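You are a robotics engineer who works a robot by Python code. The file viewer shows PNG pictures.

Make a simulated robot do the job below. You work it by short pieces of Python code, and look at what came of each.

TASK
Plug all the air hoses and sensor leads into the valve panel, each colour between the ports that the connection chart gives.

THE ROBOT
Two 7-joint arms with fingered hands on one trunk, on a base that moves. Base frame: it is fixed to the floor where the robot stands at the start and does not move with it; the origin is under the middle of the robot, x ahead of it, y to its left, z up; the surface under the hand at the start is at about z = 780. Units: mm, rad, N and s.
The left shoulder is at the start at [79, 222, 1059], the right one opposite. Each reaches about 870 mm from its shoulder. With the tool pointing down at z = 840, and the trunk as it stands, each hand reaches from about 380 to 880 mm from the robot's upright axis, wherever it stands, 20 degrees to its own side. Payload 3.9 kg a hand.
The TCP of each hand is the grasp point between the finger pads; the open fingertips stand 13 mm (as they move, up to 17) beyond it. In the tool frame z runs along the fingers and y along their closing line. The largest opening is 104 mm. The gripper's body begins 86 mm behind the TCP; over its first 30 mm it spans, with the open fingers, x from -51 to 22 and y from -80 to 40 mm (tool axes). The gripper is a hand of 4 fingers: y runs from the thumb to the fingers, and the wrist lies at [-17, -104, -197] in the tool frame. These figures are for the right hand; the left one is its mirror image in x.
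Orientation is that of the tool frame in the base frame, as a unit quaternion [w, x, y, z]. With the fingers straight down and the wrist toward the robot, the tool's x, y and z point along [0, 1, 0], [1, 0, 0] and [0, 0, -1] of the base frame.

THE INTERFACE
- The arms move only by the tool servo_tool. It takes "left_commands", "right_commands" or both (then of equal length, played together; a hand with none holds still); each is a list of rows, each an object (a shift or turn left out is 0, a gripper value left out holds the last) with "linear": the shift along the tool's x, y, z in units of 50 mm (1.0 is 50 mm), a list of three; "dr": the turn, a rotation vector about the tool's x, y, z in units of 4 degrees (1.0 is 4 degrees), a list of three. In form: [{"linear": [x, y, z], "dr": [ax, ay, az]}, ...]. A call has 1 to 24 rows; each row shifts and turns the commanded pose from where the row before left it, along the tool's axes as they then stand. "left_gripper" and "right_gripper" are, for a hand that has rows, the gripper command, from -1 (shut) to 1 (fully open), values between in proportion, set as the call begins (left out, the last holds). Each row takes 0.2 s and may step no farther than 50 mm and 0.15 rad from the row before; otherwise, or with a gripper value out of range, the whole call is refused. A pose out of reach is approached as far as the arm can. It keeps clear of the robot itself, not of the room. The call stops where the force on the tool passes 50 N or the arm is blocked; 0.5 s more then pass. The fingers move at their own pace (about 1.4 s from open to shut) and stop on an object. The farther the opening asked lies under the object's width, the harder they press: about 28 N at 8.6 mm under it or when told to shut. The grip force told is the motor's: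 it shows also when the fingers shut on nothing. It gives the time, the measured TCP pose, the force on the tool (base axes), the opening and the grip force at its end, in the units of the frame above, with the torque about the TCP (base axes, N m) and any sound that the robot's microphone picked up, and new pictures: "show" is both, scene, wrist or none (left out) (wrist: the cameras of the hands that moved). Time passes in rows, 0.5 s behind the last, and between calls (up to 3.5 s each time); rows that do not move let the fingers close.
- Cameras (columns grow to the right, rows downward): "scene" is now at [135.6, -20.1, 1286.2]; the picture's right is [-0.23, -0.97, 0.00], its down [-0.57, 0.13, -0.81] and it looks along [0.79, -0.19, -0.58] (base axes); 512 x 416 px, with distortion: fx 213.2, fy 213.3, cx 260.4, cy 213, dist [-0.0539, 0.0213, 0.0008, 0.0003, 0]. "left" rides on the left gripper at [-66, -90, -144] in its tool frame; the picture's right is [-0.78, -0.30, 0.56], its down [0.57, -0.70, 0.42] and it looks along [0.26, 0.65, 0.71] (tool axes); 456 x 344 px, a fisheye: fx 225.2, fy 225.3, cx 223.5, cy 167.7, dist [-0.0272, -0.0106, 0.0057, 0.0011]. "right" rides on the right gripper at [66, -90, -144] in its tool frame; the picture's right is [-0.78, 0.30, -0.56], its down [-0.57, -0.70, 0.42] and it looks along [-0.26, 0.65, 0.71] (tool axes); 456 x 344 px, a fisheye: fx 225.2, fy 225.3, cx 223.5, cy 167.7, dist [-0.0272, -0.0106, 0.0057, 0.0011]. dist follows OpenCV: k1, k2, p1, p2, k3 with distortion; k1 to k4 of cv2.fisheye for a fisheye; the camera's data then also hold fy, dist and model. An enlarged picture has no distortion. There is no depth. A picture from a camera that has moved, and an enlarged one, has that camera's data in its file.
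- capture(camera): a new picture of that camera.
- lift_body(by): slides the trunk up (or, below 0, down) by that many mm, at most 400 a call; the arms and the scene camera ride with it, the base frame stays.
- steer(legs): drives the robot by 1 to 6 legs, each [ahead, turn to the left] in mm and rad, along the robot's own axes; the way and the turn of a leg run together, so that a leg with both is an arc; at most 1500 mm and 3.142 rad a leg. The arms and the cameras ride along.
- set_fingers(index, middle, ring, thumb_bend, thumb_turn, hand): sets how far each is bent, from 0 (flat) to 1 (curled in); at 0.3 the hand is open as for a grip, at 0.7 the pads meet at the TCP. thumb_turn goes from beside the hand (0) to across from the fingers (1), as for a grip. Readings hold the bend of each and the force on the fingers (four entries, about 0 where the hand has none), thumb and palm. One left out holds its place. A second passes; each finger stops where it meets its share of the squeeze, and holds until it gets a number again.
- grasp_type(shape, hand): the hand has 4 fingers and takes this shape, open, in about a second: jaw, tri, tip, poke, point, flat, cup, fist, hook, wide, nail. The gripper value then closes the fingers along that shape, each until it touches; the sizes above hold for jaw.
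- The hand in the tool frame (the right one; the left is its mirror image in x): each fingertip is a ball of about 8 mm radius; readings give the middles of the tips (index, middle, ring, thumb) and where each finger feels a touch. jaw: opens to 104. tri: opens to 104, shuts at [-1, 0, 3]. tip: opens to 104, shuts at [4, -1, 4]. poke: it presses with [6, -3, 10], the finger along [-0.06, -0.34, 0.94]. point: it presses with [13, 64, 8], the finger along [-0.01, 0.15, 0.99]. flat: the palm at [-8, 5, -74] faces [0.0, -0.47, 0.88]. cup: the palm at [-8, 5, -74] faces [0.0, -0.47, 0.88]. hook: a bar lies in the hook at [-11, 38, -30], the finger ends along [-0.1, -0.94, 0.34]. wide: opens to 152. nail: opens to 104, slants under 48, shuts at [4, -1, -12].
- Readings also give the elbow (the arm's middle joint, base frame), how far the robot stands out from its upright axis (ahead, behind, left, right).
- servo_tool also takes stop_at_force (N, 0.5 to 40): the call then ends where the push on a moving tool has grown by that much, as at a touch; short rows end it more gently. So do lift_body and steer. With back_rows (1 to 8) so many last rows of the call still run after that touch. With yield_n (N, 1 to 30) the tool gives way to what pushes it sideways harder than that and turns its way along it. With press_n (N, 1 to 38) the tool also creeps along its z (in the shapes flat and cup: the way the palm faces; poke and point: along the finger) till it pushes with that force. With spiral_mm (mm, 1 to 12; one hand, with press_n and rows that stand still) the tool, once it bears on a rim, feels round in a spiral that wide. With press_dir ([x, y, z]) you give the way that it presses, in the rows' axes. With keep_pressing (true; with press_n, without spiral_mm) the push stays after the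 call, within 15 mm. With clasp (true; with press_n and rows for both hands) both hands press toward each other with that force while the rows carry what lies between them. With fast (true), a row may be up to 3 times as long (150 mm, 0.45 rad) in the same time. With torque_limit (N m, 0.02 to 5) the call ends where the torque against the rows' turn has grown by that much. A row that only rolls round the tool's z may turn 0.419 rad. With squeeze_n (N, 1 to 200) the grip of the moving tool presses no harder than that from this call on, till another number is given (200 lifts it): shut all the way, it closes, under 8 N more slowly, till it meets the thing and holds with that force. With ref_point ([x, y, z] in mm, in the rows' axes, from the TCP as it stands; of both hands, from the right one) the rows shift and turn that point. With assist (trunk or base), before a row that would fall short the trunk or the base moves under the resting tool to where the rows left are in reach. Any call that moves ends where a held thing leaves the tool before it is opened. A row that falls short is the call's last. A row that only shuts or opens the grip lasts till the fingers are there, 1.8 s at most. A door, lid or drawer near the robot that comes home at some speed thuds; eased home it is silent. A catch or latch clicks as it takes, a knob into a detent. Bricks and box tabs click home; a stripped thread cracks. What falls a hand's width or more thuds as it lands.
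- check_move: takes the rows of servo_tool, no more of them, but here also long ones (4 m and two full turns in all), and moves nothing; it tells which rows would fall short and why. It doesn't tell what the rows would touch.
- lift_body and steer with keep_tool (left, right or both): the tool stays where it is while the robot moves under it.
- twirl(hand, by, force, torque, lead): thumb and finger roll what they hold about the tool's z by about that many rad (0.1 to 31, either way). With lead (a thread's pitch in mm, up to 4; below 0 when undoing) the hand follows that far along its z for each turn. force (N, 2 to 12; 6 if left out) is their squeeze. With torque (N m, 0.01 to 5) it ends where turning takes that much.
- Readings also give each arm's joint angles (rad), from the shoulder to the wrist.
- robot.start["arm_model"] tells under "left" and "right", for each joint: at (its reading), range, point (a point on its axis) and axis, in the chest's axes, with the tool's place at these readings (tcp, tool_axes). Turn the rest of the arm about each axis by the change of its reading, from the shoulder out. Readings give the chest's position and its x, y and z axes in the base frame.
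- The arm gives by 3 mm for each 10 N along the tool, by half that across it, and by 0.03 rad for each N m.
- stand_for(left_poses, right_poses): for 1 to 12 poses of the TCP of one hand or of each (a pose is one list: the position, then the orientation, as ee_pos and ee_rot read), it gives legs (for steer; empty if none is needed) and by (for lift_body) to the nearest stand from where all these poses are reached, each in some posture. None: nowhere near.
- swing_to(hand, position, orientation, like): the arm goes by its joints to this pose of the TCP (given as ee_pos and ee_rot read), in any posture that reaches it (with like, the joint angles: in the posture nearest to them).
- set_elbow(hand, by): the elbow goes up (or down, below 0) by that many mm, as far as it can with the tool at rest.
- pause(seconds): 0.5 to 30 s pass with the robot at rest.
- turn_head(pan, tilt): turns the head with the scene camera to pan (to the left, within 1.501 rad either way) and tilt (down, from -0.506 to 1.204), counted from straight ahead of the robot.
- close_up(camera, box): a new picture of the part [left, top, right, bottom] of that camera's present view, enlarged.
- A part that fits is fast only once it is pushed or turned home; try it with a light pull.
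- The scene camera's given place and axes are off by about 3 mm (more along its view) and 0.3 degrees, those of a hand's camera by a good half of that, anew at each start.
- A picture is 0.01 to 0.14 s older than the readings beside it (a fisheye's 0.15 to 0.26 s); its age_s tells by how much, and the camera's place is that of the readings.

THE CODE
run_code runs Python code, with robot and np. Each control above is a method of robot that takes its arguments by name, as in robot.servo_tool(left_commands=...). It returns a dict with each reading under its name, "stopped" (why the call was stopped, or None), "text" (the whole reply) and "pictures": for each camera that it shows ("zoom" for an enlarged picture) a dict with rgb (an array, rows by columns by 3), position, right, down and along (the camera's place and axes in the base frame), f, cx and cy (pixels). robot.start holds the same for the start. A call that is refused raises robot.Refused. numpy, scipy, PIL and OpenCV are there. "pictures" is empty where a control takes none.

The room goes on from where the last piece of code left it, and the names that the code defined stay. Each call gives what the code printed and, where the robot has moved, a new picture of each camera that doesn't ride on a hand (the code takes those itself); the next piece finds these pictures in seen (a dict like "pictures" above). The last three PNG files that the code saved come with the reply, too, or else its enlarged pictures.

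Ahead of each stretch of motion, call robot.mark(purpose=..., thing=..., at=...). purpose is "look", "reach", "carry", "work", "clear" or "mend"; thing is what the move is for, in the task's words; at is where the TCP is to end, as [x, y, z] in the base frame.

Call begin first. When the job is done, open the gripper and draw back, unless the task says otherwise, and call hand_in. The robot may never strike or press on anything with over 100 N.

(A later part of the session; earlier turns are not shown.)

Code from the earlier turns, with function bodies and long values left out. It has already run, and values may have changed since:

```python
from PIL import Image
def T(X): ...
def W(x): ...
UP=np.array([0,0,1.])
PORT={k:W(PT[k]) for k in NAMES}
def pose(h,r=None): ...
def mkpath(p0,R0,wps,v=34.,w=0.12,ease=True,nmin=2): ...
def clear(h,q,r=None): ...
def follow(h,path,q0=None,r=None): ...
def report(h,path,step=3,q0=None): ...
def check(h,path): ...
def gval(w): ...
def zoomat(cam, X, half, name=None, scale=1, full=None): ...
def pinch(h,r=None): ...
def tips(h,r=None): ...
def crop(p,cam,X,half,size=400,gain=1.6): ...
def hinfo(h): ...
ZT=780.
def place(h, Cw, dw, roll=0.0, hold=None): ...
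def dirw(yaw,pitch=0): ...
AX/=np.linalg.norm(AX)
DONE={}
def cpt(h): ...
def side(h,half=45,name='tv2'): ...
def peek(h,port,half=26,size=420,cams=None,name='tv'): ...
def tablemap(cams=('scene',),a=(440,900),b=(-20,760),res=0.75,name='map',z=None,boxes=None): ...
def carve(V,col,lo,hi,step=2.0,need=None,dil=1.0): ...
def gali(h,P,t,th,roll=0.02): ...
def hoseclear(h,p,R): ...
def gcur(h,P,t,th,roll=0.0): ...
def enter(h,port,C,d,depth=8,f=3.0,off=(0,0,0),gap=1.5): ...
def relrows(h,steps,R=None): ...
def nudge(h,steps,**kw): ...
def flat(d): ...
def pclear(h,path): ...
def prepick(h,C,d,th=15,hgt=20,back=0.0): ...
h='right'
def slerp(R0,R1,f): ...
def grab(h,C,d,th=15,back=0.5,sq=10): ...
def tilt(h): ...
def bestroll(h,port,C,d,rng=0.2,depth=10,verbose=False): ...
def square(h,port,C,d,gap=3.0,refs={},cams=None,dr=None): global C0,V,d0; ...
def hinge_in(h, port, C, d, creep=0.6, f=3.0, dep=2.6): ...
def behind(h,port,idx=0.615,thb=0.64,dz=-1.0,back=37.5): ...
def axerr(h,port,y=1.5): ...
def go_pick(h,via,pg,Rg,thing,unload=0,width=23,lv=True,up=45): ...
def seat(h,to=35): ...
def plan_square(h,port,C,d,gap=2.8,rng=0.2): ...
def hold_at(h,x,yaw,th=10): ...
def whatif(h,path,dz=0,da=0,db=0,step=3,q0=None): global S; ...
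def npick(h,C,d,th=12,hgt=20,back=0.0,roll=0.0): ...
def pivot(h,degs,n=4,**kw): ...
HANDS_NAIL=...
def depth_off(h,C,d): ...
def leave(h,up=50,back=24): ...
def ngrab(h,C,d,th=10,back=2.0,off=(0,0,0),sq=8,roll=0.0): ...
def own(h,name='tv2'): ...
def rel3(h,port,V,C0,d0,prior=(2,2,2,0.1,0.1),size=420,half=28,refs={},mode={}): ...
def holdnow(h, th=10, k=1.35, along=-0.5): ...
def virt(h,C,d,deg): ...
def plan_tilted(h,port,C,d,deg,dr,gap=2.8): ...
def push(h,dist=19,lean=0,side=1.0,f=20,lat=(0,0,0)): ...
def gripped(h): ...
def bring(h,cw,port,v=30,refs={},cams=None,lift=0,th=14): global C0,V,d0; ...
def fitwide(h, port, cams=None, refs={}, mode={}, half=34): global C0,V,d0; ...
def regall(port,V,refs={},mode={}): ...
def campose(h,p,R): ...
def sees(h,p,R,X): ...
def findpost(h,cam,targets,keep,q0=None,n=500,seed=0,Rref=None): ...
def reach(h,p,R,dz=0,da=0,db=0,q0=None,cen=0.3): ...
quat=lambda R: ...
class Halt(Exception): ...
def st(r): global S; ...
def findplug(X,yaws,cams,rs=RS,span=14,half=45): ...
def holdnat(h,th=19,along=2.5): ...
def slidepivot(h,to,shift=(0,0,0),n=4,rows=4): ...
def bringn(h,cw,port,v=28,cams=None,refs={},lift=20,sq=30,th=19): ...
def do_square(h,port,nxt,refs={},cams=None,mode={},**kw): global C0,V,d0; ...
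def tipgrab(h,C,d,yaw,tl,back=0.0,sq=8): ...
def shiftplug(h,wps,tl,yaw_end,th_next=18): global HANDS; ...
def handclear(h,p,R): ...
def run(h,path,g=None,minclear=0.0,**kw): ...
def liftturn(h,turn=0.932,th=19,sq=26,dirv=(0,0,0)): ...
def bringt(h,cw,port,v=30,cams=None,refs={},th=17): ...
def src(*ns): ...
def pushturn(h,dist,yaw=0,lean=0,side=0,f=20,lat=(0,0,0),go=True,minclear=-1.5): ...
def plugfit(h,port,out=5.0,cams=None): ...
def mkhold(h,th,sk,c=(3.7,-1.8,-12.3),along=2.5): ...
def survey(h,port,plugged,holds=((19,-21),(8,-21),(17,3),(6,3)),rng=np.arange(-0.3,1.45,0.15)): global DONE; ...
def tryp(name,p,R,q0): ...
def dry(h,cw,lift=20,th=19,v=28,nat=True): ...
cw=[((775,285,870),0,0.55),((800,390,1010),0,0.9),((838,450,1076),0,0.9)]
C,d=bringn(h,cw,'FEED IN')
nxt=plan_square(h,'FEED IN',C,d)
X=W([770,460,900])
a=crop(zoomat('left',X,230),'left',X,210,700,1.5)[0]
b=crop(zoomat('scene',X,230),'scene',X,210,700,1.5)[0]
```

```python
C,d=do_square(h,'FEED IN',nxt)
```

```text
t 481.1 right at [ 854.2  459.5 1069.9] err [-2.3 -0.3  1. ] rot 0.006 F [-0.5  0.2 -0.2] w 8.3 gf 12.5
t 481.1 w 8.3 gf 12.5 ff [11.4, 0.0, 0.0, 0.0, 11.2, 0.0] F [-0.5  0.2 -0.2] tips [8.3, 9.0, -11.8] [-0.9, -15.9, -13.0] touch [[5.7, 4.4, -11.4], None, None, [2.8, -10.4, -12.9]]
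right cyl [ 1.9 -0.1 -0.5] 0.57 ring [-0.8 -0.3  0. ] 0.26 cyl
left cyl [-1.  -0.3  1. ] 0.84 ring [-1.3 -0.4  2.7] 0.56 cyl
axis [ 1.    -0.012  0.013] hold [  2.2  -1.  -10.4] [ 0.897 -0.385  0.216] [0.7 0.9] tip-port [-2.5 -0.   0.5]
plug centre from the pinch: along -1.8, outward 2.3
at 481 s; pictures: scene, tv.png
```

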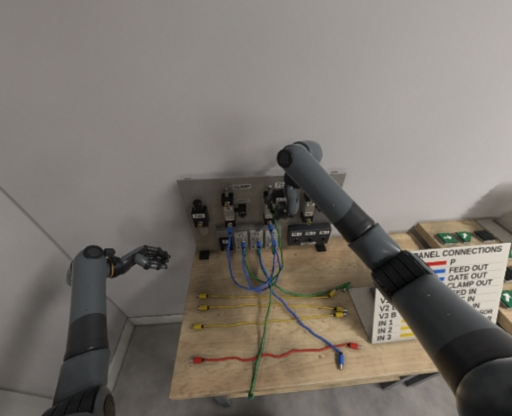

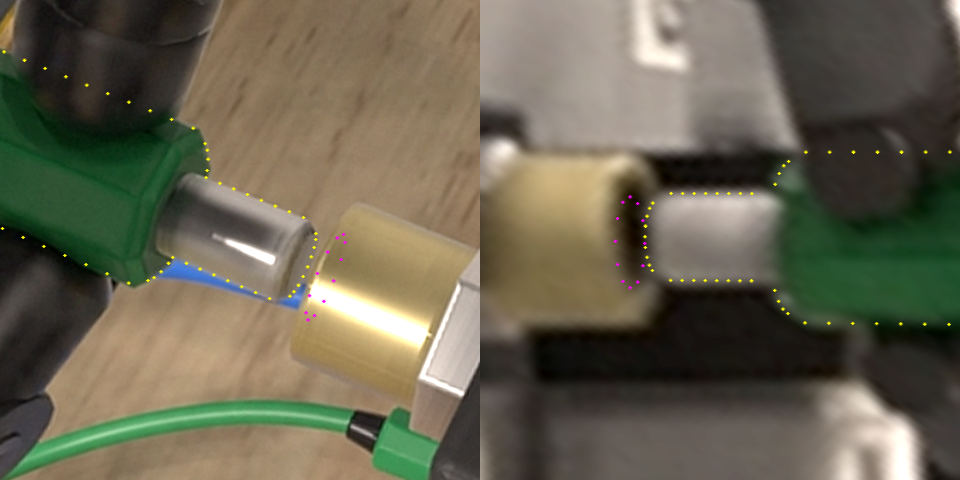

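```python
robot.mark(purpose='work',thing='green hose plug into FEED IN',at=(pose(h)[0]+AX*15).tolist())
r,lat=hinge_in(h,'FEED IN',C,d,creep=0.2,dep=6);print(lat);peek(h,'FEED IN')
```

```text
STOPPED: stopped in row 3 (right hand): the force on the tool changed by as much as was asked; the commanded pose now lies on the row's line, as far along as the tool got
moved [ 5.5  0.2 -0.4] cpt [ 860.5  460.3 1069.5] ['stopped in row 3 (right hand): the force on the tool changed']
t 482.4 w 8.5 gf 17.0 ff [15.4, 0.0, 0.0, 0.0, 15.7, 0.0] F [-0.9  1.   0.3] tips [8.3, 9.0, -11.8] [0.7, -14.6, -14.2] touch [[6.0, 4.8, -12.6], None, None, [3.6, -10.4, -13.1]]
depth 3.0865635999393826
[ 0.  -0.4  0.4]
at 482 s; pictures: scene, tv.png
```

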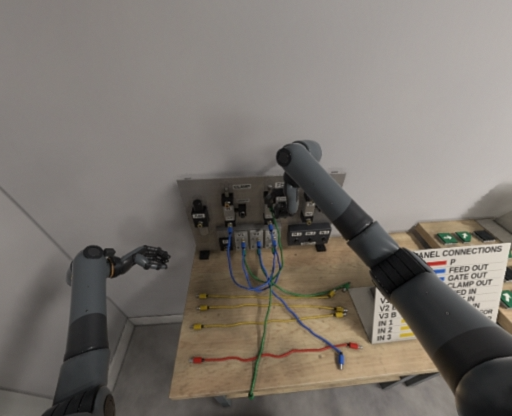

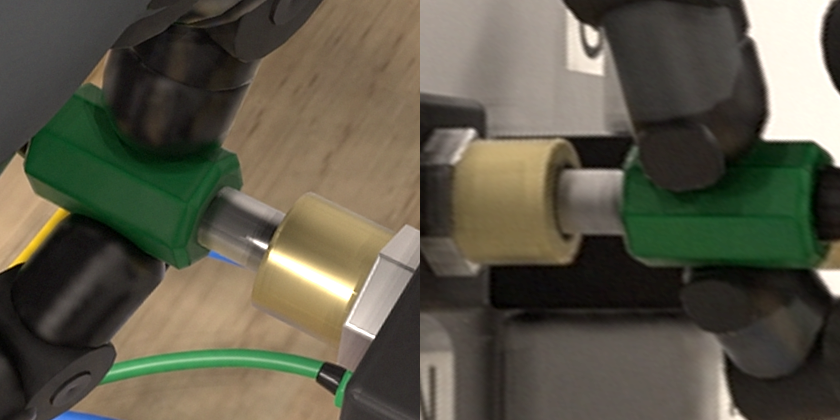

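```python
r=nudge(h,[(1.5,0,0),(1.5,0,0),(1,0,0)],right_gripper=-1,squeeze_n=27)
ok=push(h,14,0,side=1.5,f=22);print(ok);peek(h,'FEED IN')
```

```text
moved [ 0.8  0.2 -0.5] cpt [ 854.7  441.7 1079.7] []
t 483.5 w 8.5 gf 27.1 ff [21.1, 0.0, 0.0, 0.0, 21.1, 0.0] F [-3.8  0.9 -0.6] tips [8.3, 9.0, -11.8] [0.2, -14.9, -14.4] touch [[5.7, 4.8, -13.7], None, None, [2.3, -9.0, -14.3]]
t 484.9 right at [ 872.3  460.1 1070.1] err [-2.2 -0.5 -0.2] rot 0.003 F [-14.2  -1.   -2.8] w 7.6 gf 27.1
['heard: snap'] moved [11.8  0.3  1.1]
t 484.9 w 7.6 gf 27.1 ff [26.6, 0.0, 0.1, 0.0, 23.4, 0.1] F [-14.2  -1.   -2.8] tips [8.3, 9.0, -11.8] [-0.7, -12.6, -14.4] touch [[5.6, 5.0, -13.3], None, None, [0.9, -7.4, -13.7]]
True
at 485 s; pictures: scene, tv.png
```

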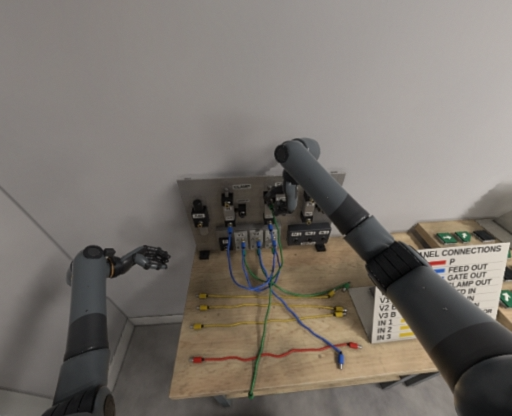

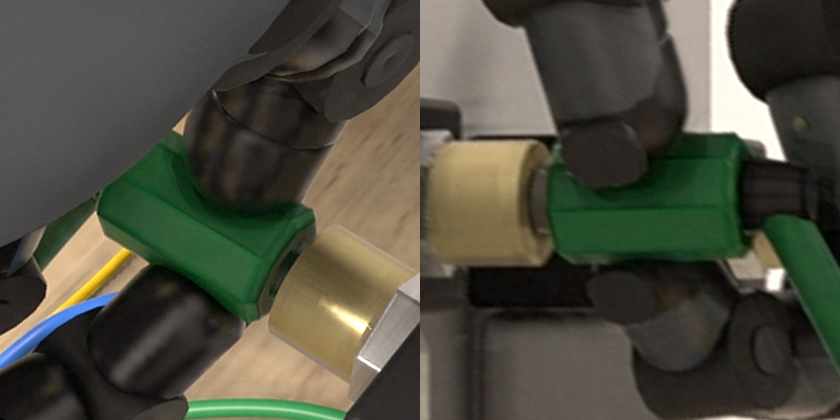

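```python
DONE['FEED IN']='g1'
tablemap(cams=('scene',),a=(440,830),b=(120,560),res=0.42)
```

```text
at 485 s; pictures: map.png
```

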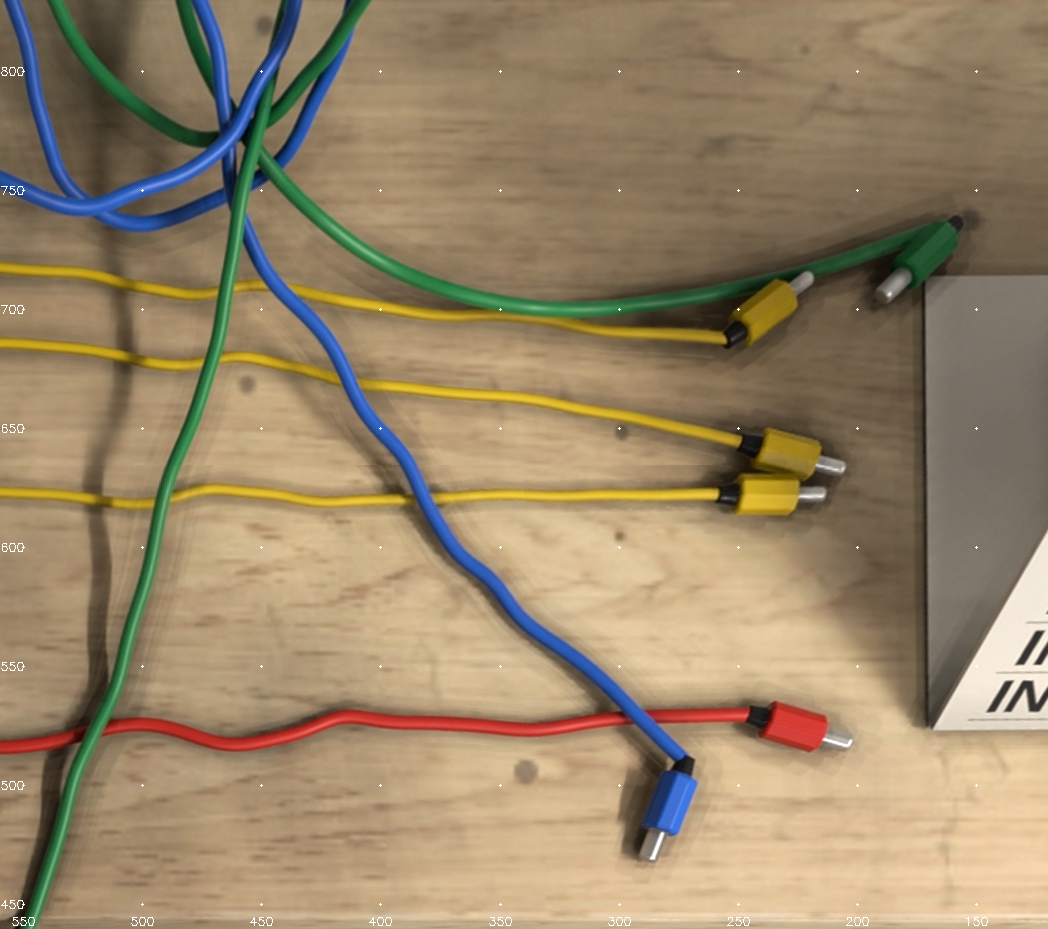

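```python
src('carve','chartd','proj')
X=W([700,230,800])
V={c:zoomat(c,X,130) for c in ('scene','left')}
a=crop(V['left'],'left',X,110,700,1.5)[0];b=crop(V['scene'],'scene',X,130,700,1.5)[0]
Image.fromarray(np.hstack([a,b])).save('tv2.png')
zr=zoomat('right',X,130);print(zr is None)
if zr is not None: Image.fromarray(crop(zr,'right',X,130,700,1.5)[0]).save('tv.png')
```

```text
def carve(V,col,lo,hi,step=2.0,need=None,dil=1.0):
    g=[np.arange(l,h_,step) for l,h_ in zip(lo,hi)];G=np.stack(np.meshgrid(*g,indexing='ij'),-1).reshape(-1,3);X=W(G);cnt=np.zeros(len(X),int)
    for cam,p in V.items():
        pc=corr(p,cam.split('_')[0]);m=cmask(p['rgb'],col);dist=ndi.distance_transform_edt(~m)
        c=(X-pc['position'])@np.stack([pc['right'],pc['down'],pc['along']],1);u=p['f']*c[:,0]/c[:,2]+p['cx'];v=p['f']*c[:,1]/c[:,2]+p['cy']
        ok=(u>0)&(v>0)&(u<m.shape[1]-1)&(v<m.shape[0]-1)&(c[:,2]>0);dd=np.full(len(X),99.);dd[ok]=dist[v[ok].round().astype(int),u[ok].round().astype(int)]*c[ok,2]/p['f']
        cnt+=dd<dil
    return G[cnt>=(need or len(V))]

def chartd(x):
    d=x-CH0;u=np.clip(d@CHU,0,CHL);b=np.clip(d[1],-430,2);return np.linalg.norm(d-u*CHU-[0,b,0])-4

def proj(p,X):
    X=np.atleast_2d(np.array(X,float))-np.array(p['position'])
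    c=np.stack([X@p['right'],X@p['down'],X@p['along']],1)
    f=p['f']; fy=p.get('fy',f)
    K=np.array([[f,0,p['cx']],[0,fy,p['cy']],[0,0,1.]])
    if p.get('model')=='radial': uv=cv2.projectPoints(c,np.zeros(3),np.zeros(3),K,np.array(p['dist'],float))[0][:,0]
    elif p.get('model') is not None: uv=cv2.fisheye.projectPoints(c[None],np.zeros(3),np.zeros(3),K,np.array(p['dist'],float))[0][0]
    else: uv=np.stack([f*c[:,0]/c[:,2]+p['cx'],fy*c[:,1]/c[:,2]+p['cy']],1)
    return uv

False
at 485 s; pictures: tv2.png, tv.png
```

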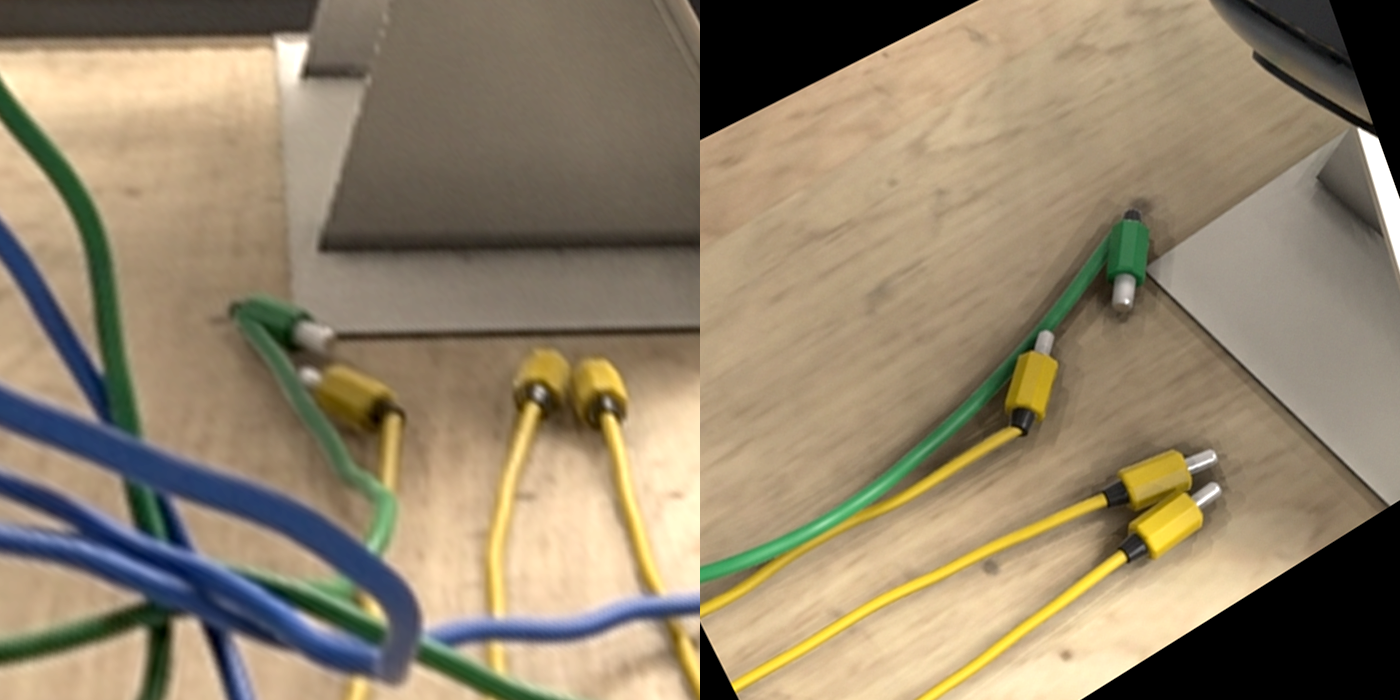

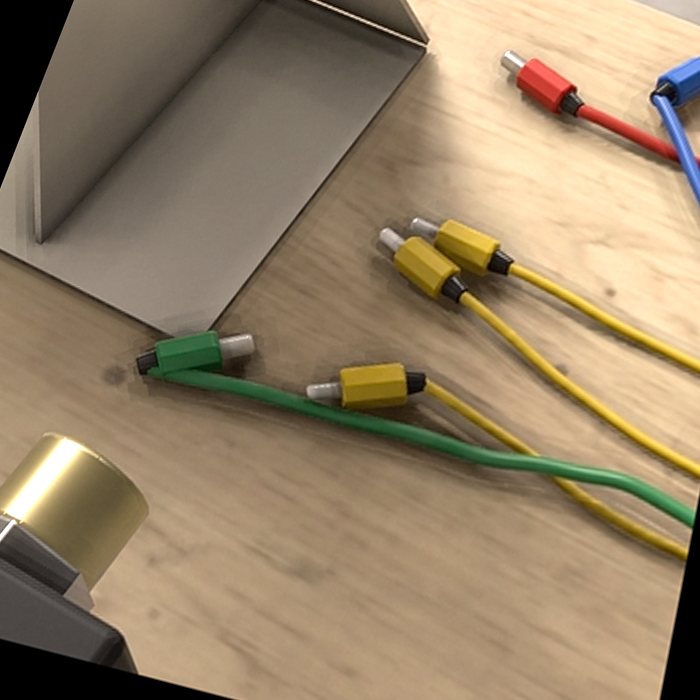

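```python
X=W([715,290,800])
V={c:zoomat(c,X,170) for c in ('scene','right')}
G=carve(V,'green',(670,150,780),(780,430,860),step=1.5,dil=0.3)
for b in range(160,430,15):
    m=np.abs(G[:,1]-b)<2
    if m.any(): print(b,G[m].mean(0).round(1),G[m].min(0)[[0,2]],G[m].max(0)[[0,2]])
CB,dB=findplug(W([724,171,ZT+7.5]),[140],('right','scene'),span=6)
```

```text
160 [727.9 160.3 782. ] [725.5 780. ] [731.5 786. ]
175 [724.2 174.7 787.1] [712. 780.] [734.5 799.5]
190 [727.9 189.6 782.4] [725.5 780. ] [730.  787.5]
205 [723.  204.8 781.6] [721. 780.] [725.5 784.5]
220 [719.9 219.9 781.3] [719.5 780. ] [721. 783.]
235 [715.8 234.8 780.8] [715. 780.] [716.5 781.5]
250 [712.  249.9 780.9] [710.5 780. ] [713.5 783. ]
265 [708.5 265.  781.1] [706. 780.] [710.5 783. ]
280 [706.6 279.7 780.9] [704.5 780. ] [709. 783.]
295 [704.1 294.9 781.4] [701.5 780. ] [706.  784.5]
310 [700.3 309.8 784.6] [698.5 781.5] [701.5 787.5]
325 [698.1 324.7 789.2] [697. 786.] [700. 792.]
340 [696.5 339.7 794.4] [695.5 792. ] [698.5 798. ]
355 [697.2 354.8 797.2] [695.5 793.5] [698.5 801. ]
370 [699.6 369.7 799.1] [697. 795.] [701.5 804. ]
385 [704.6 384.7 799.1] [701.5 795. ] [707.5 804. ]
400 [710.1 399.3 801. ] [707.5 798. ] [712. 804.]
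plug [724.1 171.7 787.4] yaw 136.7 pitch 2.4 [0.3 0.7]
at 485 s; pictures: tv.png
```

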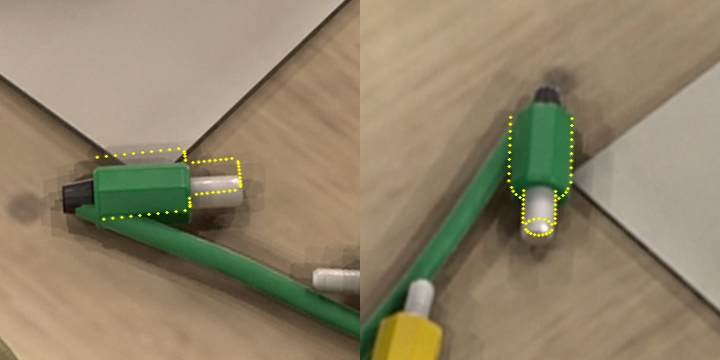

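```python
HANDS=HANDS_NAIL
CB=W([724.5,171.5,ZT+7.5]);thB=-8
pg,Rg=npick(h,CB,dirw(-41),th=thB,hgt=24,back=-4)
p0,R0=pose(h)
pa=mkpath(p0,R0,leave(h,45)+[(W([765,300,950]),slerp(R0,Rg,0.6)),(pg,Rg)])
f=report(h,pa,step=4);print(pclear(h,pa),check(h,pa))
w=[npick(h,W([x,y,0]),dirw(yw),th=thB,hgt=z) for x,y,z,yw in ((735,180,35,-35),(755,215,60,15),(775,255,45,80),(785,272,0,122))]
pb=mkpath(*npick(h,CB,dirw(-41),th=thB,hgt=0,back=-4),w,w=0.14)
f=report(h,pb,step=3,q0=f[-1][0]);print(pclear(h,pb))
```

```text
0 [ 854.  458. 1072.] [ 0.94  0.41 -0.46  1.36  1.1  -1.84  2.75] e0.0 {'chart': (143, 'fore'), 'table': 271, 'panel': -53, 'elb': array([ 522.,  244., 1169.])}
4 [ 795.  380. 1056.] [ 0.79  0.58 -0.43  1.61  1.16 -2.01  2.87] e0.2 {'chart': (143, 'fore'), 'table': 260, 'panel': -5, 'elb': array([ 487.,  189., 1151.])}
8 [764. 296. 946.] [ 0.85  0.67 -0.79  1.37  1.22 -2.01  3.  ] e3.9 {'chart': (97, 'hand'), 'table': 162, 'panel': -8, 'elb': array([ 491.,  175., 1170.])}
12 [735. 215. 851.] [ 0.87  0.57 -0.98  0.95  1.13 -1.95  2.92] e0.0 {'chart': (57, 'fore'), 'table': 76, 'panel': -1, 'elb': array([ 499.,  204., 1156.])}
15 [723. 173. 800.] [ 1.04  0.29 -1.57  0.25  1.55 -1.72  2.69] e7.3 {'chart': (72, 'fore'), 'table': 28, 'panel': 6, 'elb': array([ 525.,  294., 1158.])}
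min chart (52, 'fore') table 28 panel -53 maxerr 7.3
((9.2, 'FEED IN/0'), 0) right hand would fall short: row 16 (row 16: the arm is stretched; short by 12.0 mm and 0.017 rad; the last pose is in reach with the trunk moved by -150.0 mm; with assist the robot looks for a place from which the rows are in reach)
0 [727. 179. 796.] [ 1.05  0.43 -1.6   0.53  1.57 -1.71  2.79] e9.9 {'chart': (60, 'fore'), 'table': 25, 'panel': 5, 'elb': array([ 526.,  256., 1170.])}
3 [739. 197. 827.] [ 1.12  0.58 -1.68  0.93  1.45 -1.69  2.75] e0.0 {'chart': (74, 'fore'), 'table': 51, 'panel': -9, 'elb': array([ 530.,  220., 1202.])}
6 [746. 209. 835.] [ 1.17  0.69 -1.79  1.26  1.25 -1.59  2.64] e0.0 {'chart': (85, 'fore'), 'table': 59, 'panel': 11, 'elb': array([ 527.,  193., 1226.])}
9 [755. 222. 835.] [ 1.21  0.77 -1.9   1.46  1.02 -1.46  2.5 ] e0.0 {'chart': (89, 'fore'), 'table': 59, 'panel': 46, 'elb': array([ 523.,  176., 1242.])}
12 [763. 235. 830.] [ 1.24  0.83 -2.01  1.59  0.76 -1.29  2.37] e0.0 {'chart': (85, 'fore'), 'table': 54, 'panel': 75, 'elb': array([ 517.,  161., 1254.])}
15 [772. 247. 823.] [ 1.26  0.89 -2.12  1.64  0.47 -1.06  2.25] e0.0 {'chart': (70, 'fore'), 'table': 47, 'panel': 65, 'elb': array([ 509.,  146., 1263.])}
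18 [780. 257. 807.] [ 1.23  0.93 -2.19  1.57  0.13 -0.76  2.18] e0.0 {'chart': (35, 'fore'), 'table': 31, 'panel': 58, 'elb': array([ 499.,  134., 1261.])}
21 [787. 266. 780.] [ 1.11  0.94 -2.11  1.35 -0.32 -0.42  2.23] e0.0 {'chart': (-15, 'fore'), 'table': 4, 'panel': 54, 'elb': array([ 486.,  127., 1235.])}
22 [788. 267. 776.] [ 1.08  0.94 -2.07  1.32 -0.4  -0.37  2.24] e0.0 {'chart': (-22, 'fore'), 'table': 0, 'panel': 52, 'elb': array([ 482.,  125., 1229.])}
min chart (-22, 'fore') table 0 panel -9 maxerr 9.9
((11.5, 'GATE OUT/11'), 6)
at 485 s; pictures: scene
```

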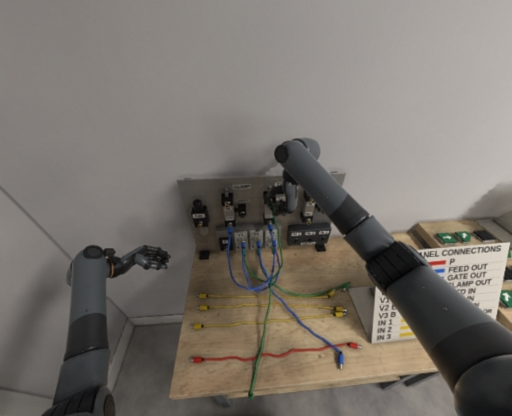

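```python
q=np.array(S[h+'_joint angles'])
for yw in (-28,-33,-38):
    for th in (8,3,-3):
        p,R=npick(h,CB,dirw(yw),th=th,hgt=0,back=-4);print(yw,th,check(h,mkpath(*pose(h),[(W([765,300,930]),slerp(R0,R,0.7)),(p,R)]))[:150])
qs=np.array([0.7,0.6,-1.1,1.2,0.4,-1.5,2.7])
for x,y in ((785,270),(785,300),(785,330),(755,290),(815,300)):
    o=[]
    for yw in (90,105,120,135,150):
        w=[npick(h,W([(725+x)/2,(172+y)/2,0]),dirw(yw*0.45-18),th=3,hgt=55),npick(h,W([x,y,0]),dirw(yw),th=3,hgt=0)]
        pb=mkpath(*npick(h,CB,dirw(-33),th=3,hgt=0,back=-4),w,w=0.14);f=follow(h,pb,qs);c=clear(h,f[-1][0]);o.append('%d:%d(e%d)'%(yw,c['chart'][0],c['elb'][1]))
    print(x,y,o)
```

```text
-28 8 every row is in reach
-28 3 every row is in reach
-28 -3 every row is in reach
-33 8 right hand would fall short: row 11 (row 11: joint 3, 7 at its end (1 is at the shoulder); short by 33.0 mm and 0.052 rad; another posture of the arm 
-33 3 every row is in reach
-33 -3 every row is in reach
-38 8 right hand would fall short: row 10, 12 (row 10: joint 3, 7 at its end (1 is at the shoulder); short by 11.0 mm and 0.035 rad; another posture of the 
-38 3 every row is in reach
-38 -3 every row is in reach
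785 270 ['90:38(e115)', '105:14(e106)', '120:-12(e103)', '135:-35(e109)', '150:462(e489)']
785 300 ['90:58(e127)', '105:35(e116)', '120:13(e112)', '135:-9(e116)', '150:462(e414)']
785 330 ['90:75(e140)', '105:55(e128)', '120:32(e122)', '135:10(e125)', '150:462(e380)']
755 290 ['90:61(e108)', '105:35(e98)', '120:9(e94)', '135:-17(e96)', '150:462(e573)']
815 300 ['90:52(e144)', '105:30(e133)', '120:7(e130)', '135:-13(e138)', '150:462(e568)']
at 485 s; pictures: scene
```

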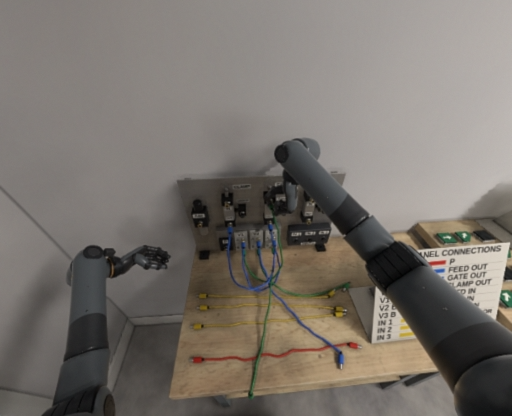

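```python
for th in (-15,-25):
  for x,y in ((785,240),(785,270),(785,300)):
    o=[]
    for yw in (105,120,135,150):
        w=[npick(h,W([(725+x)/2,(172+y)/2,0]),dirw(yw*0.45-18),th=th*0.4,hgt=55),npick(h,W([x,y,0]),dirw(yw),th=th,hgt=0)]
        pb=mkpath(*npick(h,CB,dirw(-33),th=3,hgt=0,back=-4),w[:1],w=0.14);pb+=mkpath(*w[0],w[1:],w=0.14);f=follow(h,pb,qs);c=clear(h,f[-1][0]);o.append('%d:%d%s(e%d)'%(yw,c['chart'][0],c['chart'][1][0],c['elb'][1]))
    print(th,x,y,o)
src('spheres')
```

```text
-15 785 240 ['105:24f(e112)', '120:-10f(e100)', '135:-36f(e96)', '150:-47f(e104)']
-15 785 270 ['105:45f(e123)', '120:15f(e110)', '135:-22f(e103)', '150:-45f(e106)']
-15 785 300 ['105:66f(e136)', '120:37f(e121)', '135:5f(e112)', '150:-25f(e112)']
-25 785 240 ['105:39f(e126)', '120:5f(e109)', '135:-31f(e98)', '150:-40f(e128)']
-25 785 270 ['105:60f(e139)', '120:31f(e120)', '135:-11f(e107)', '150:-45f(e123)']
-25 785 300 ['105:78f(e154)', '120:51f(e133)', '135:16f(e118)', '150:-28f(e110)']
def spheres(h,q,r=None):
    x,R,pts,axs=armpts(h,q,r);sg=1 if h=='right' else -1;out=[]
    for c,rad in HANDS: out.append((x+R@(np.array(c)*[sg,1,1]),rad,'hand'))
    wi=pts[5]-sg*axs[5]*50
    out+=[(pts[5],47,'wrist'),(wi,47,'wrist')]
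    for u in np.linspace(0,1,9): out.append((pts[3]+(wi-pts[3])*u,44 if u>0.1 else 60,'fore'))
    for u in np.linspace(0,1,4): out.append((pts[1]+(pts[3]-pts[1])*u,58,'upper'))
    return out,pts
at 485 s; pictures: none, as the robot has not moved
```

```python
pg,Rg=npick(h,CB+dirw(55)*3,dirw(-32),th=3,hgt=26,back=-4)
p0,R0=pose(h)
via=[(W([765,300,945]),slerp(R0,Rg,0.5))]
pa=mkpath(p0,R0,leave(h,45)+via+[(pg,Rg)]);print(check(h,pa)[:200],pclear(h,pa))
go_pick(h,via,pg,Rg,'green hose from V2 B, free plug',unload=4,width=28)
C,d=findplug(CB,[137],('right',),span=6);print(tips(h)[[0,3]],S[h+'_joint angles'])
peek(h,'FEED IN',cams=('left',),name='tv2')
```

```text
every row is in reach ((9.2, 'FEED IN/0'), 0)
moved [-0.6  0.1 -0.1] cpt [ 872.3  451.5 1073.4] []
t 485.4 w 7.6 gf 27.2 ff [26.9, 0.0, 0.0, 0.0, 24.8, 0.0] F [-6.9 -1.1 -1.7] tips [8.3, 9.0, -11.8] [-0.1, -13.5, -14.9] touch [[6.7, 5.5, -12.4], None, None, [2.2, -9.1, -13.6]]
t 490.9 right at [729.1 170.5 803.2] err [ 2.4 -3.7  2.2] rot 0.007 F [-0.7 -0.5  0.2] w 29.4 gf 0.0
t 490.9 w 29.4 gf 0.0 ff [0.0, 0.1, 0.0, 0.0, 0.1, 0.0] F [-0.7 -0.5  0.2] tips [8.3, 20.0, -11.8] [0.2, -23.0, -12.6] touch None
plug [726.6 169.5 787.3] yaw 135.1 pitch -1.6 [0.3]
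[[719.1 152.1 816.3]
 [746.8 186.  814.7]] [0.775, 0.548, -1.047, 0.937, 0.871, -1.831, 2.932]
at 491 s; pictures: scene, tv.png, tv2.png
```

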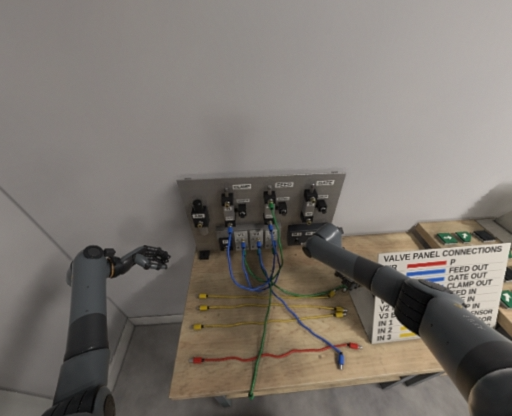

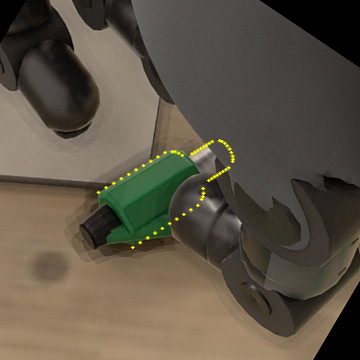

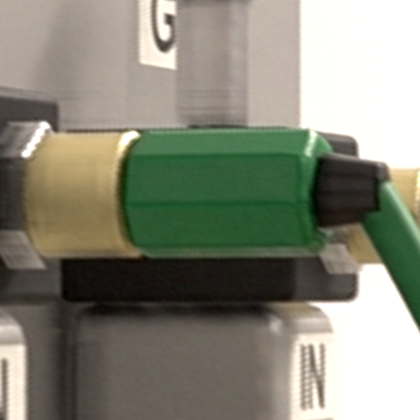

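```python
robot.mark(purpose='reach',thing='green hose from V2 B, free plug',at=C.tolist())
ngrab(h,C+dirw(55)*2,dirw(-35),th=3,back=-2.5);print(gripped(h));own(h)
```

```text
t 492.2 right at [727.5 172.6 777.3] err [0.6 0.4 1.3] rot 0.011 F [-0.5 -0.2  0.9] w 29.2 gf 0.0
t 492.8 w 28.1 gf 0.0 ff [3.8, 0.1, 0.0, 0.0, 0.2, 0.0] F [ 0.1 -1.   4.5] tips [9.0, 20.3, -11.6] [0.2, -23.0, -12.6] touch [[4.9, 17.4, -4.7], None, None, None]
 [716.6 154.  790.1] [745.7 187.2 788.7] [array([716.4, 158.5, 782.9]), None, None, None] [721.  161.  774.7]
t 496.2 w 13.5 gf 8.4 ff [6.8, 0.0, 0.0, 0.1, 4.7, 0.1] F [1.4 0.1 3.5] tips [8.1, 13.9, -12.5] [-0.2, -13.5, -13.9] touch [[7.7, 9.3, -13.3], None, None, [1.1, -13.0, -7.2]]
 [721.8 159.1 788.7] [738.6 182.4 788.5] [array([725.2, 162.3, 789.3]), None, None, array([739. , 180.6, 781.9])] [729.7 175.7 774.4]
tips apart 28.7 z [788.7 788.5]
True
at 496 s; pictures: scene, tv2.png
```

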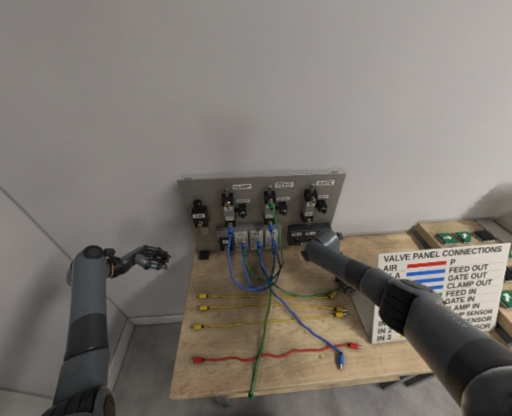

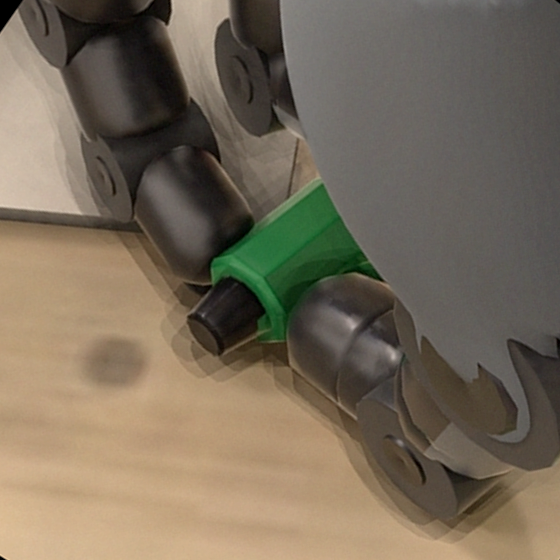

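```python
robot.mark(purpose='carry',thing='green plug to the clear inner area, turned towards the panel',at=W([785,300,790]).tolist())
r=nudge(h,[(0.5,0.5,4),(2,2,9),(3,3,10)],right_gripper=-1,squeeze_n=11);own(h);print(tips(h)[[0,3]])
side(h,60,'tv')
```

```text
moved [ 5.2  5.4 21. ] cpt [764.4 193.5 824.8] []
t 497.2 w 12.0 gf 10.2 ff [8.4, 0.0, 0.0, 0.0, 2.6, 0.0] F [-0.2  0.9 -0.2] tips [8.0, 13.1, -12.6] [-1.0, -12.8, -13.7] touch [[6.8, 7.6, -13.0], None, None, [1.8, -5.1, -12.6]]
[[727.6 165.2 809.8]
 [742.8 188.  809.2]]
at 497 s; pictures: scene, tv2.png, tv.png
```

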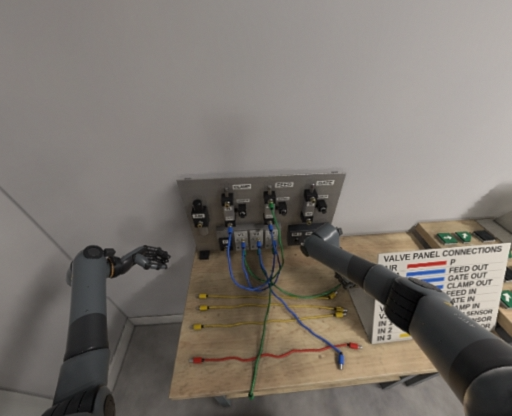

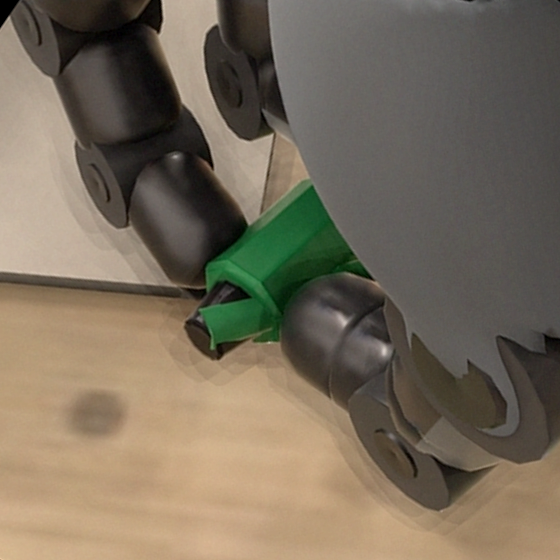

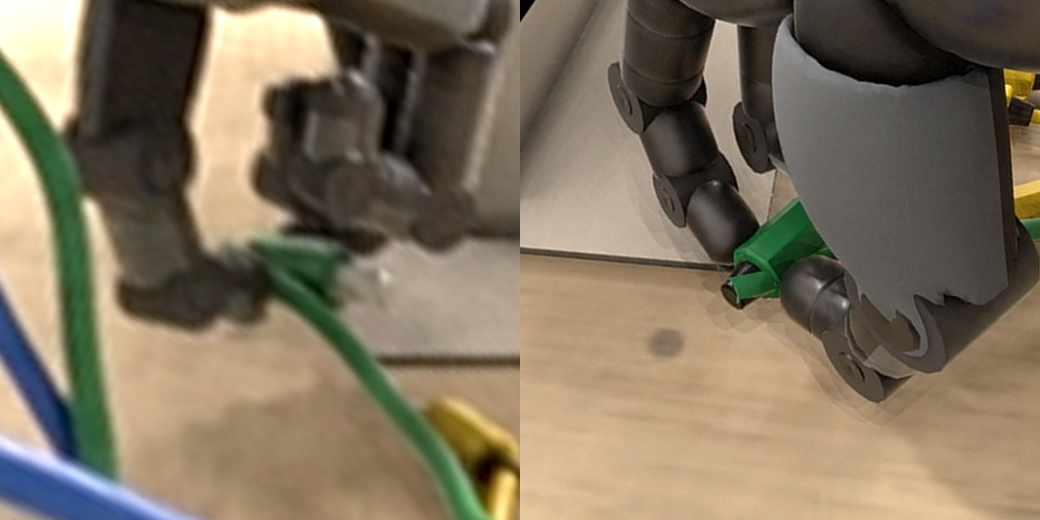

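```python
w=[npick(h,W([x,y,0]),dirw(yw),th=th,hgt=z) for x,y,z,yw,th in ((745,195,48,-25,2),(760,230,55,25,-3))]
pb=mkpath(*pose(h),w,v=20,w=0.13);print(check(h,pb)[:100])
run(h,pb);hinfo(h);side(h,60,'tv');print(S[h+'_joint angles'])
```

```text
every row is in reach
t 499.5 right at [755.1 226.8 831.3] err [-0.2 -1.4  0.8] rot 0.006 F [-0.4  0.4 -0.5] w 11.9 gf 11.2
t 499.5 w 11.9 gf 11.2 ff [8.4, 0.1, 0.0, 0.1, 2.3, 0.0] F [-0.4  0.4 -0.5] tips [8.0, 13.1, -12.6] [-1.0, -12.8, -13.7] touch [[7.0, 8.9, -13.7], None, None, [1.4, -5.1, -13.4]]
[0.791, 0.742, -1.309, 1.424, 0.607, -1.677, 2.377]
at 500 s; pictures: scene, tv.png
```

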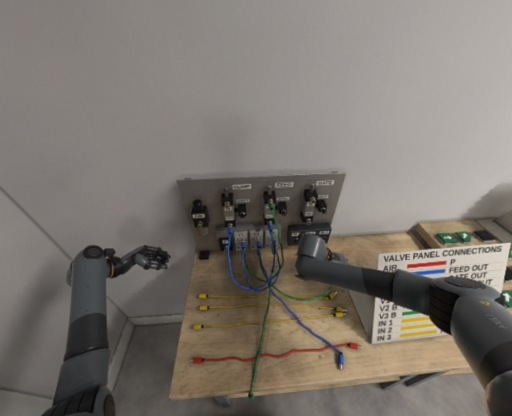

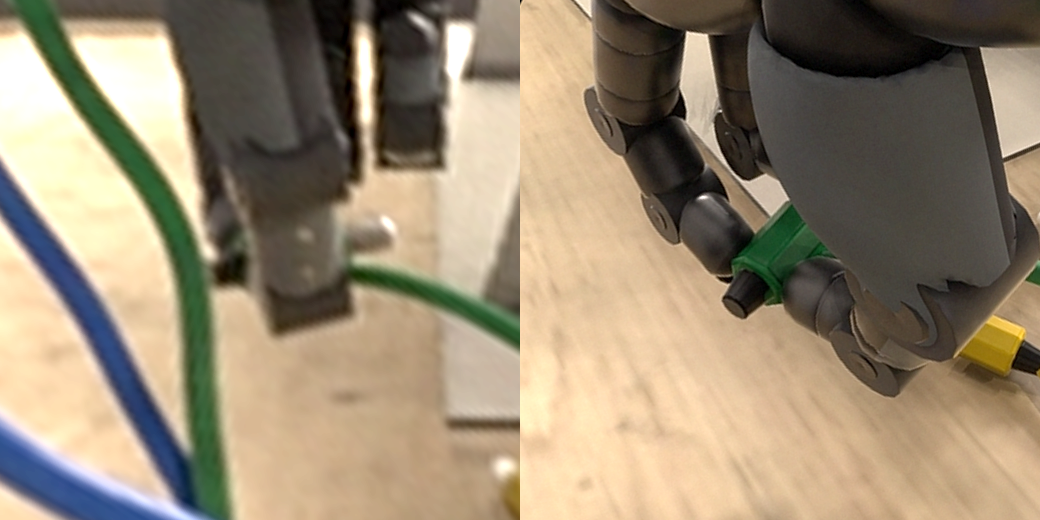

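```python
robot.mark(purpose='mend',thing='green plug: free its hose from the pinch',at=W([778,215,788]).tolist())
pb=mkpath(*pose(h),[npick(h,W([772,218,0]),dirw(32),th=0,hgt=22),npick(h,W([778,210,0]),dirw(38),th=3,hgt=1)],v=18,w=0.1)
run(h,pb,stop_at_force=None) if False else run(h,pb)
p0,R0=pose(h)
run(h,[(p0,R0),(p0,R0),(p0+UP*4,R0),(p0+UP*12,R0),(p0+UP*20,R0),(p0+UP*24,R0)],g=gval(27));hinfo(h)
Xs=pinch(h);Xs[2]=ZT+7.5
own(h);tablemap(cams=('scene',),a=(600,880),b=(120,470),res=0.4)
```

```text
t 501.0 right at [775.4 209.7 777. ] err [0.6 1.7 1. ] rot 0.005 F [-0.1 -0.2  0.8] w 11.9 gf 10.8
t 503.3 right at [775.1 207.9 800.8] err [-0.3 -1.8 -0.2] rot 0.004 F [-0.  -0.4  0.3] w 27.2 gf 0.0
t 503.3 w 27.2 gf 0.0 ff [0.1, 0.0, 0.1, 0.1, 0.1, 0.1] F [-0.  -0.4  0.3] tips [8.6, 19.9, -12.2] [0.6, -23.0, -13.6] touch None
at 503 s; pictures: scene, tv2.png, map.png
```

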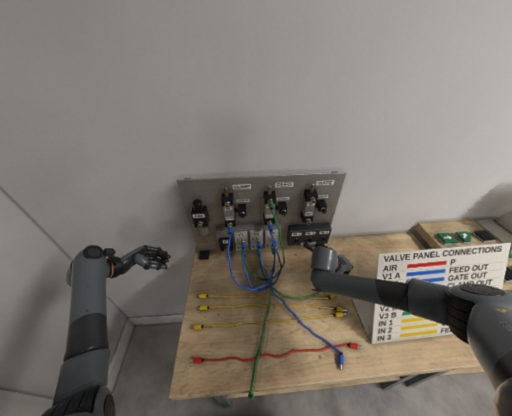

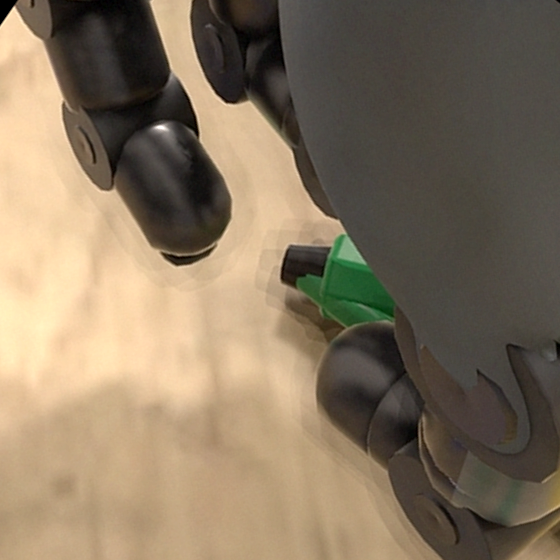

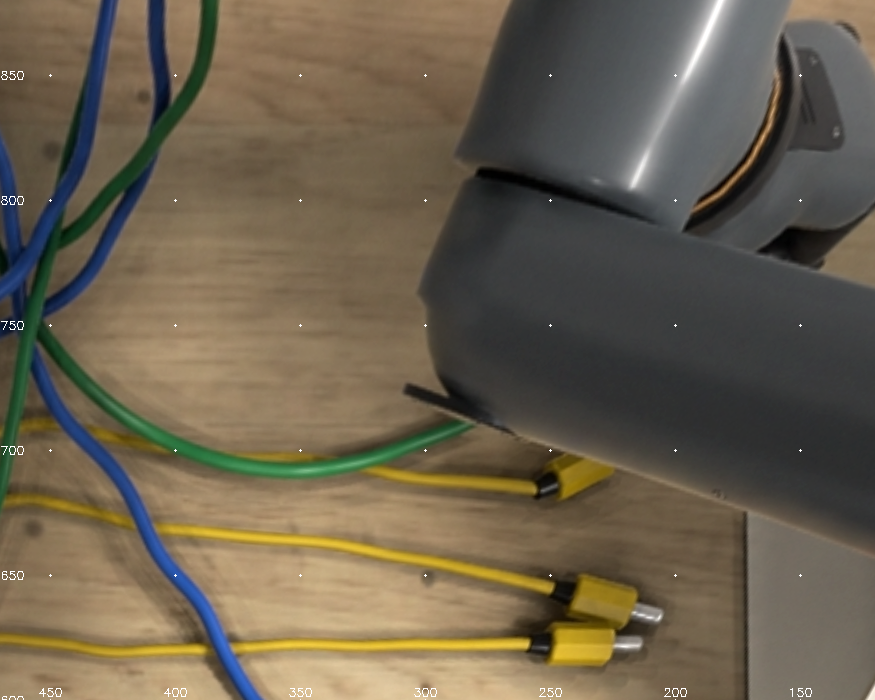

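```python
X=W([765,200,790])
a=crop(zoomat('left',X,80),'left',X,70,600,1.6)[0];b=crop(zoomat('right',X,110),'right',X,100,600,1.8)[0]
Image.fromarray(np.hstack([a,b])).save('tv2.png')
C,d=findplug(W([760,195,ZT+7.5]),[150,170,190],('right','left'),span=16)
```

```text
plug [763.3 185.7 787.7] yaw 146.3 pitch -0.9 [0.2 0.5]
at 503 s; pictures: tv2.png, tv.png
```

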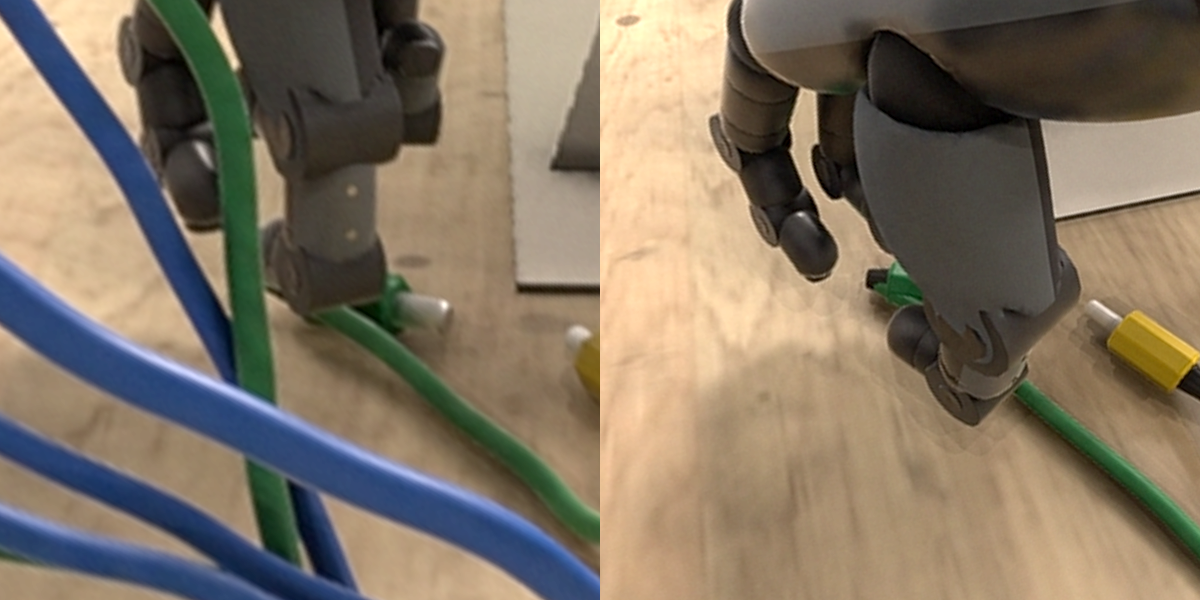

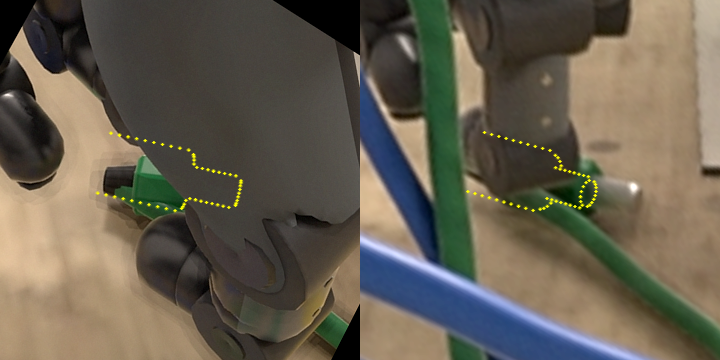

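```python
def pix2plane(meta,u,v,z):
    X,ex,ey,half,size,pos=meta;P=X+ex*(u/(size-1)*2-1)*half+ey*(v/(size-1)*2-1)*half;dd=P-pos;return T(pos+dd*(z-pos[2])/dd[2])
ma=crop(zoomat('left',X,80),'left',X,70,600,1.6)[1];mb=crop(zoomat('right',X,110),'right',X,100,600,1.8)[1]
print('stem tip',pix2plane(ma,446,313,ZT+7.5),'boot',pix2plane(mb,268,279,ZT+7.5),'hose',pix2plane(ma,400,362,ZT+3.5),pix2plane(ma,340,320,ZT+5),pix2plane(mb,430,395,ZT+3.5))
C,d=findplug(W([752,186,ZT+7.5]),[150,160],('right','left'),span=5)
def pokeat(h,x,yaw,th=5,z=10.0):
    # pose with the middle of the poking fingertip at (a,b), z over the table
    p,R=npick(h,W([x[0],x[1],0]),dirw(yaw),th=th,hgt=0);c=np.array([6.5*(1 if h=='right' else -1),-0.3,2.5]);return W([x[0],x[1],ZT+z])-R@c,R
for yw in (-25,-10,10):
    w=[pokeat(h,(772+40*np.cos(np.radians(a_)),176+40*np.sin(np.radians(a_))),yw) for a_ in range(135,345,25)]
    pb=mkpath(*pose(h),w,v=20);print(yw);report(h,pb,step=0);print(check(h,pb)[:120])
```

```text
stem tip [730.7 200.5 787.5] boot [772.8 186.3 787.5] hose [740.9 221.2 783.5] [755.5 199.9 785. ] [734.5 241.7 783.5]
plug [751.  185.9 787.8] yaw 113.4 pitch 0.3 [0.1 0.7]
-25
25 [803. 164. 792.] [ 1.12  0.4  -1.86  0.55  1.56 -1.47  2.79] e25.8 {'chart': (77, 'fore'), 'table': 28, 'panel': -27, 'elb': array([ 534.,  268., 1180.])}
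min chart (41, 'fore') table 19 panel -27 maxerr 25.8
right hand would fall short: row 21, 22, 23, 24 (row 21: the arm is stretched; short by 9.0 mm and 0.0 rad; the last pos
-10
21 [802. 162. 792.] [ 0.93  0.35 -1.25  0.49  0.8  -1.5   2.54] e0.0 {'chart': (76, 'fore'), 'table': 19, 'panel': -34, 'elb': array([ 512.,  271., 1141.])}
min chart (33, 'fore') table 19 panel -34 maxerr 0.0
every row is in reach
10
15 [802. 160. 792.] [ 0.81  0.61 -1.28  0.97  0.65 -1.45  2.45] e0.0 {'chart': (45, 'fore'), 'table': 19, 'panel': -7, 'elb': array([ 482.,  193., 1140.])}
min chart (25, 'fore') table 19 panel -7 maxerr 0.0
every row is in reach
at 503 s; pictures: scene, tv.png
```

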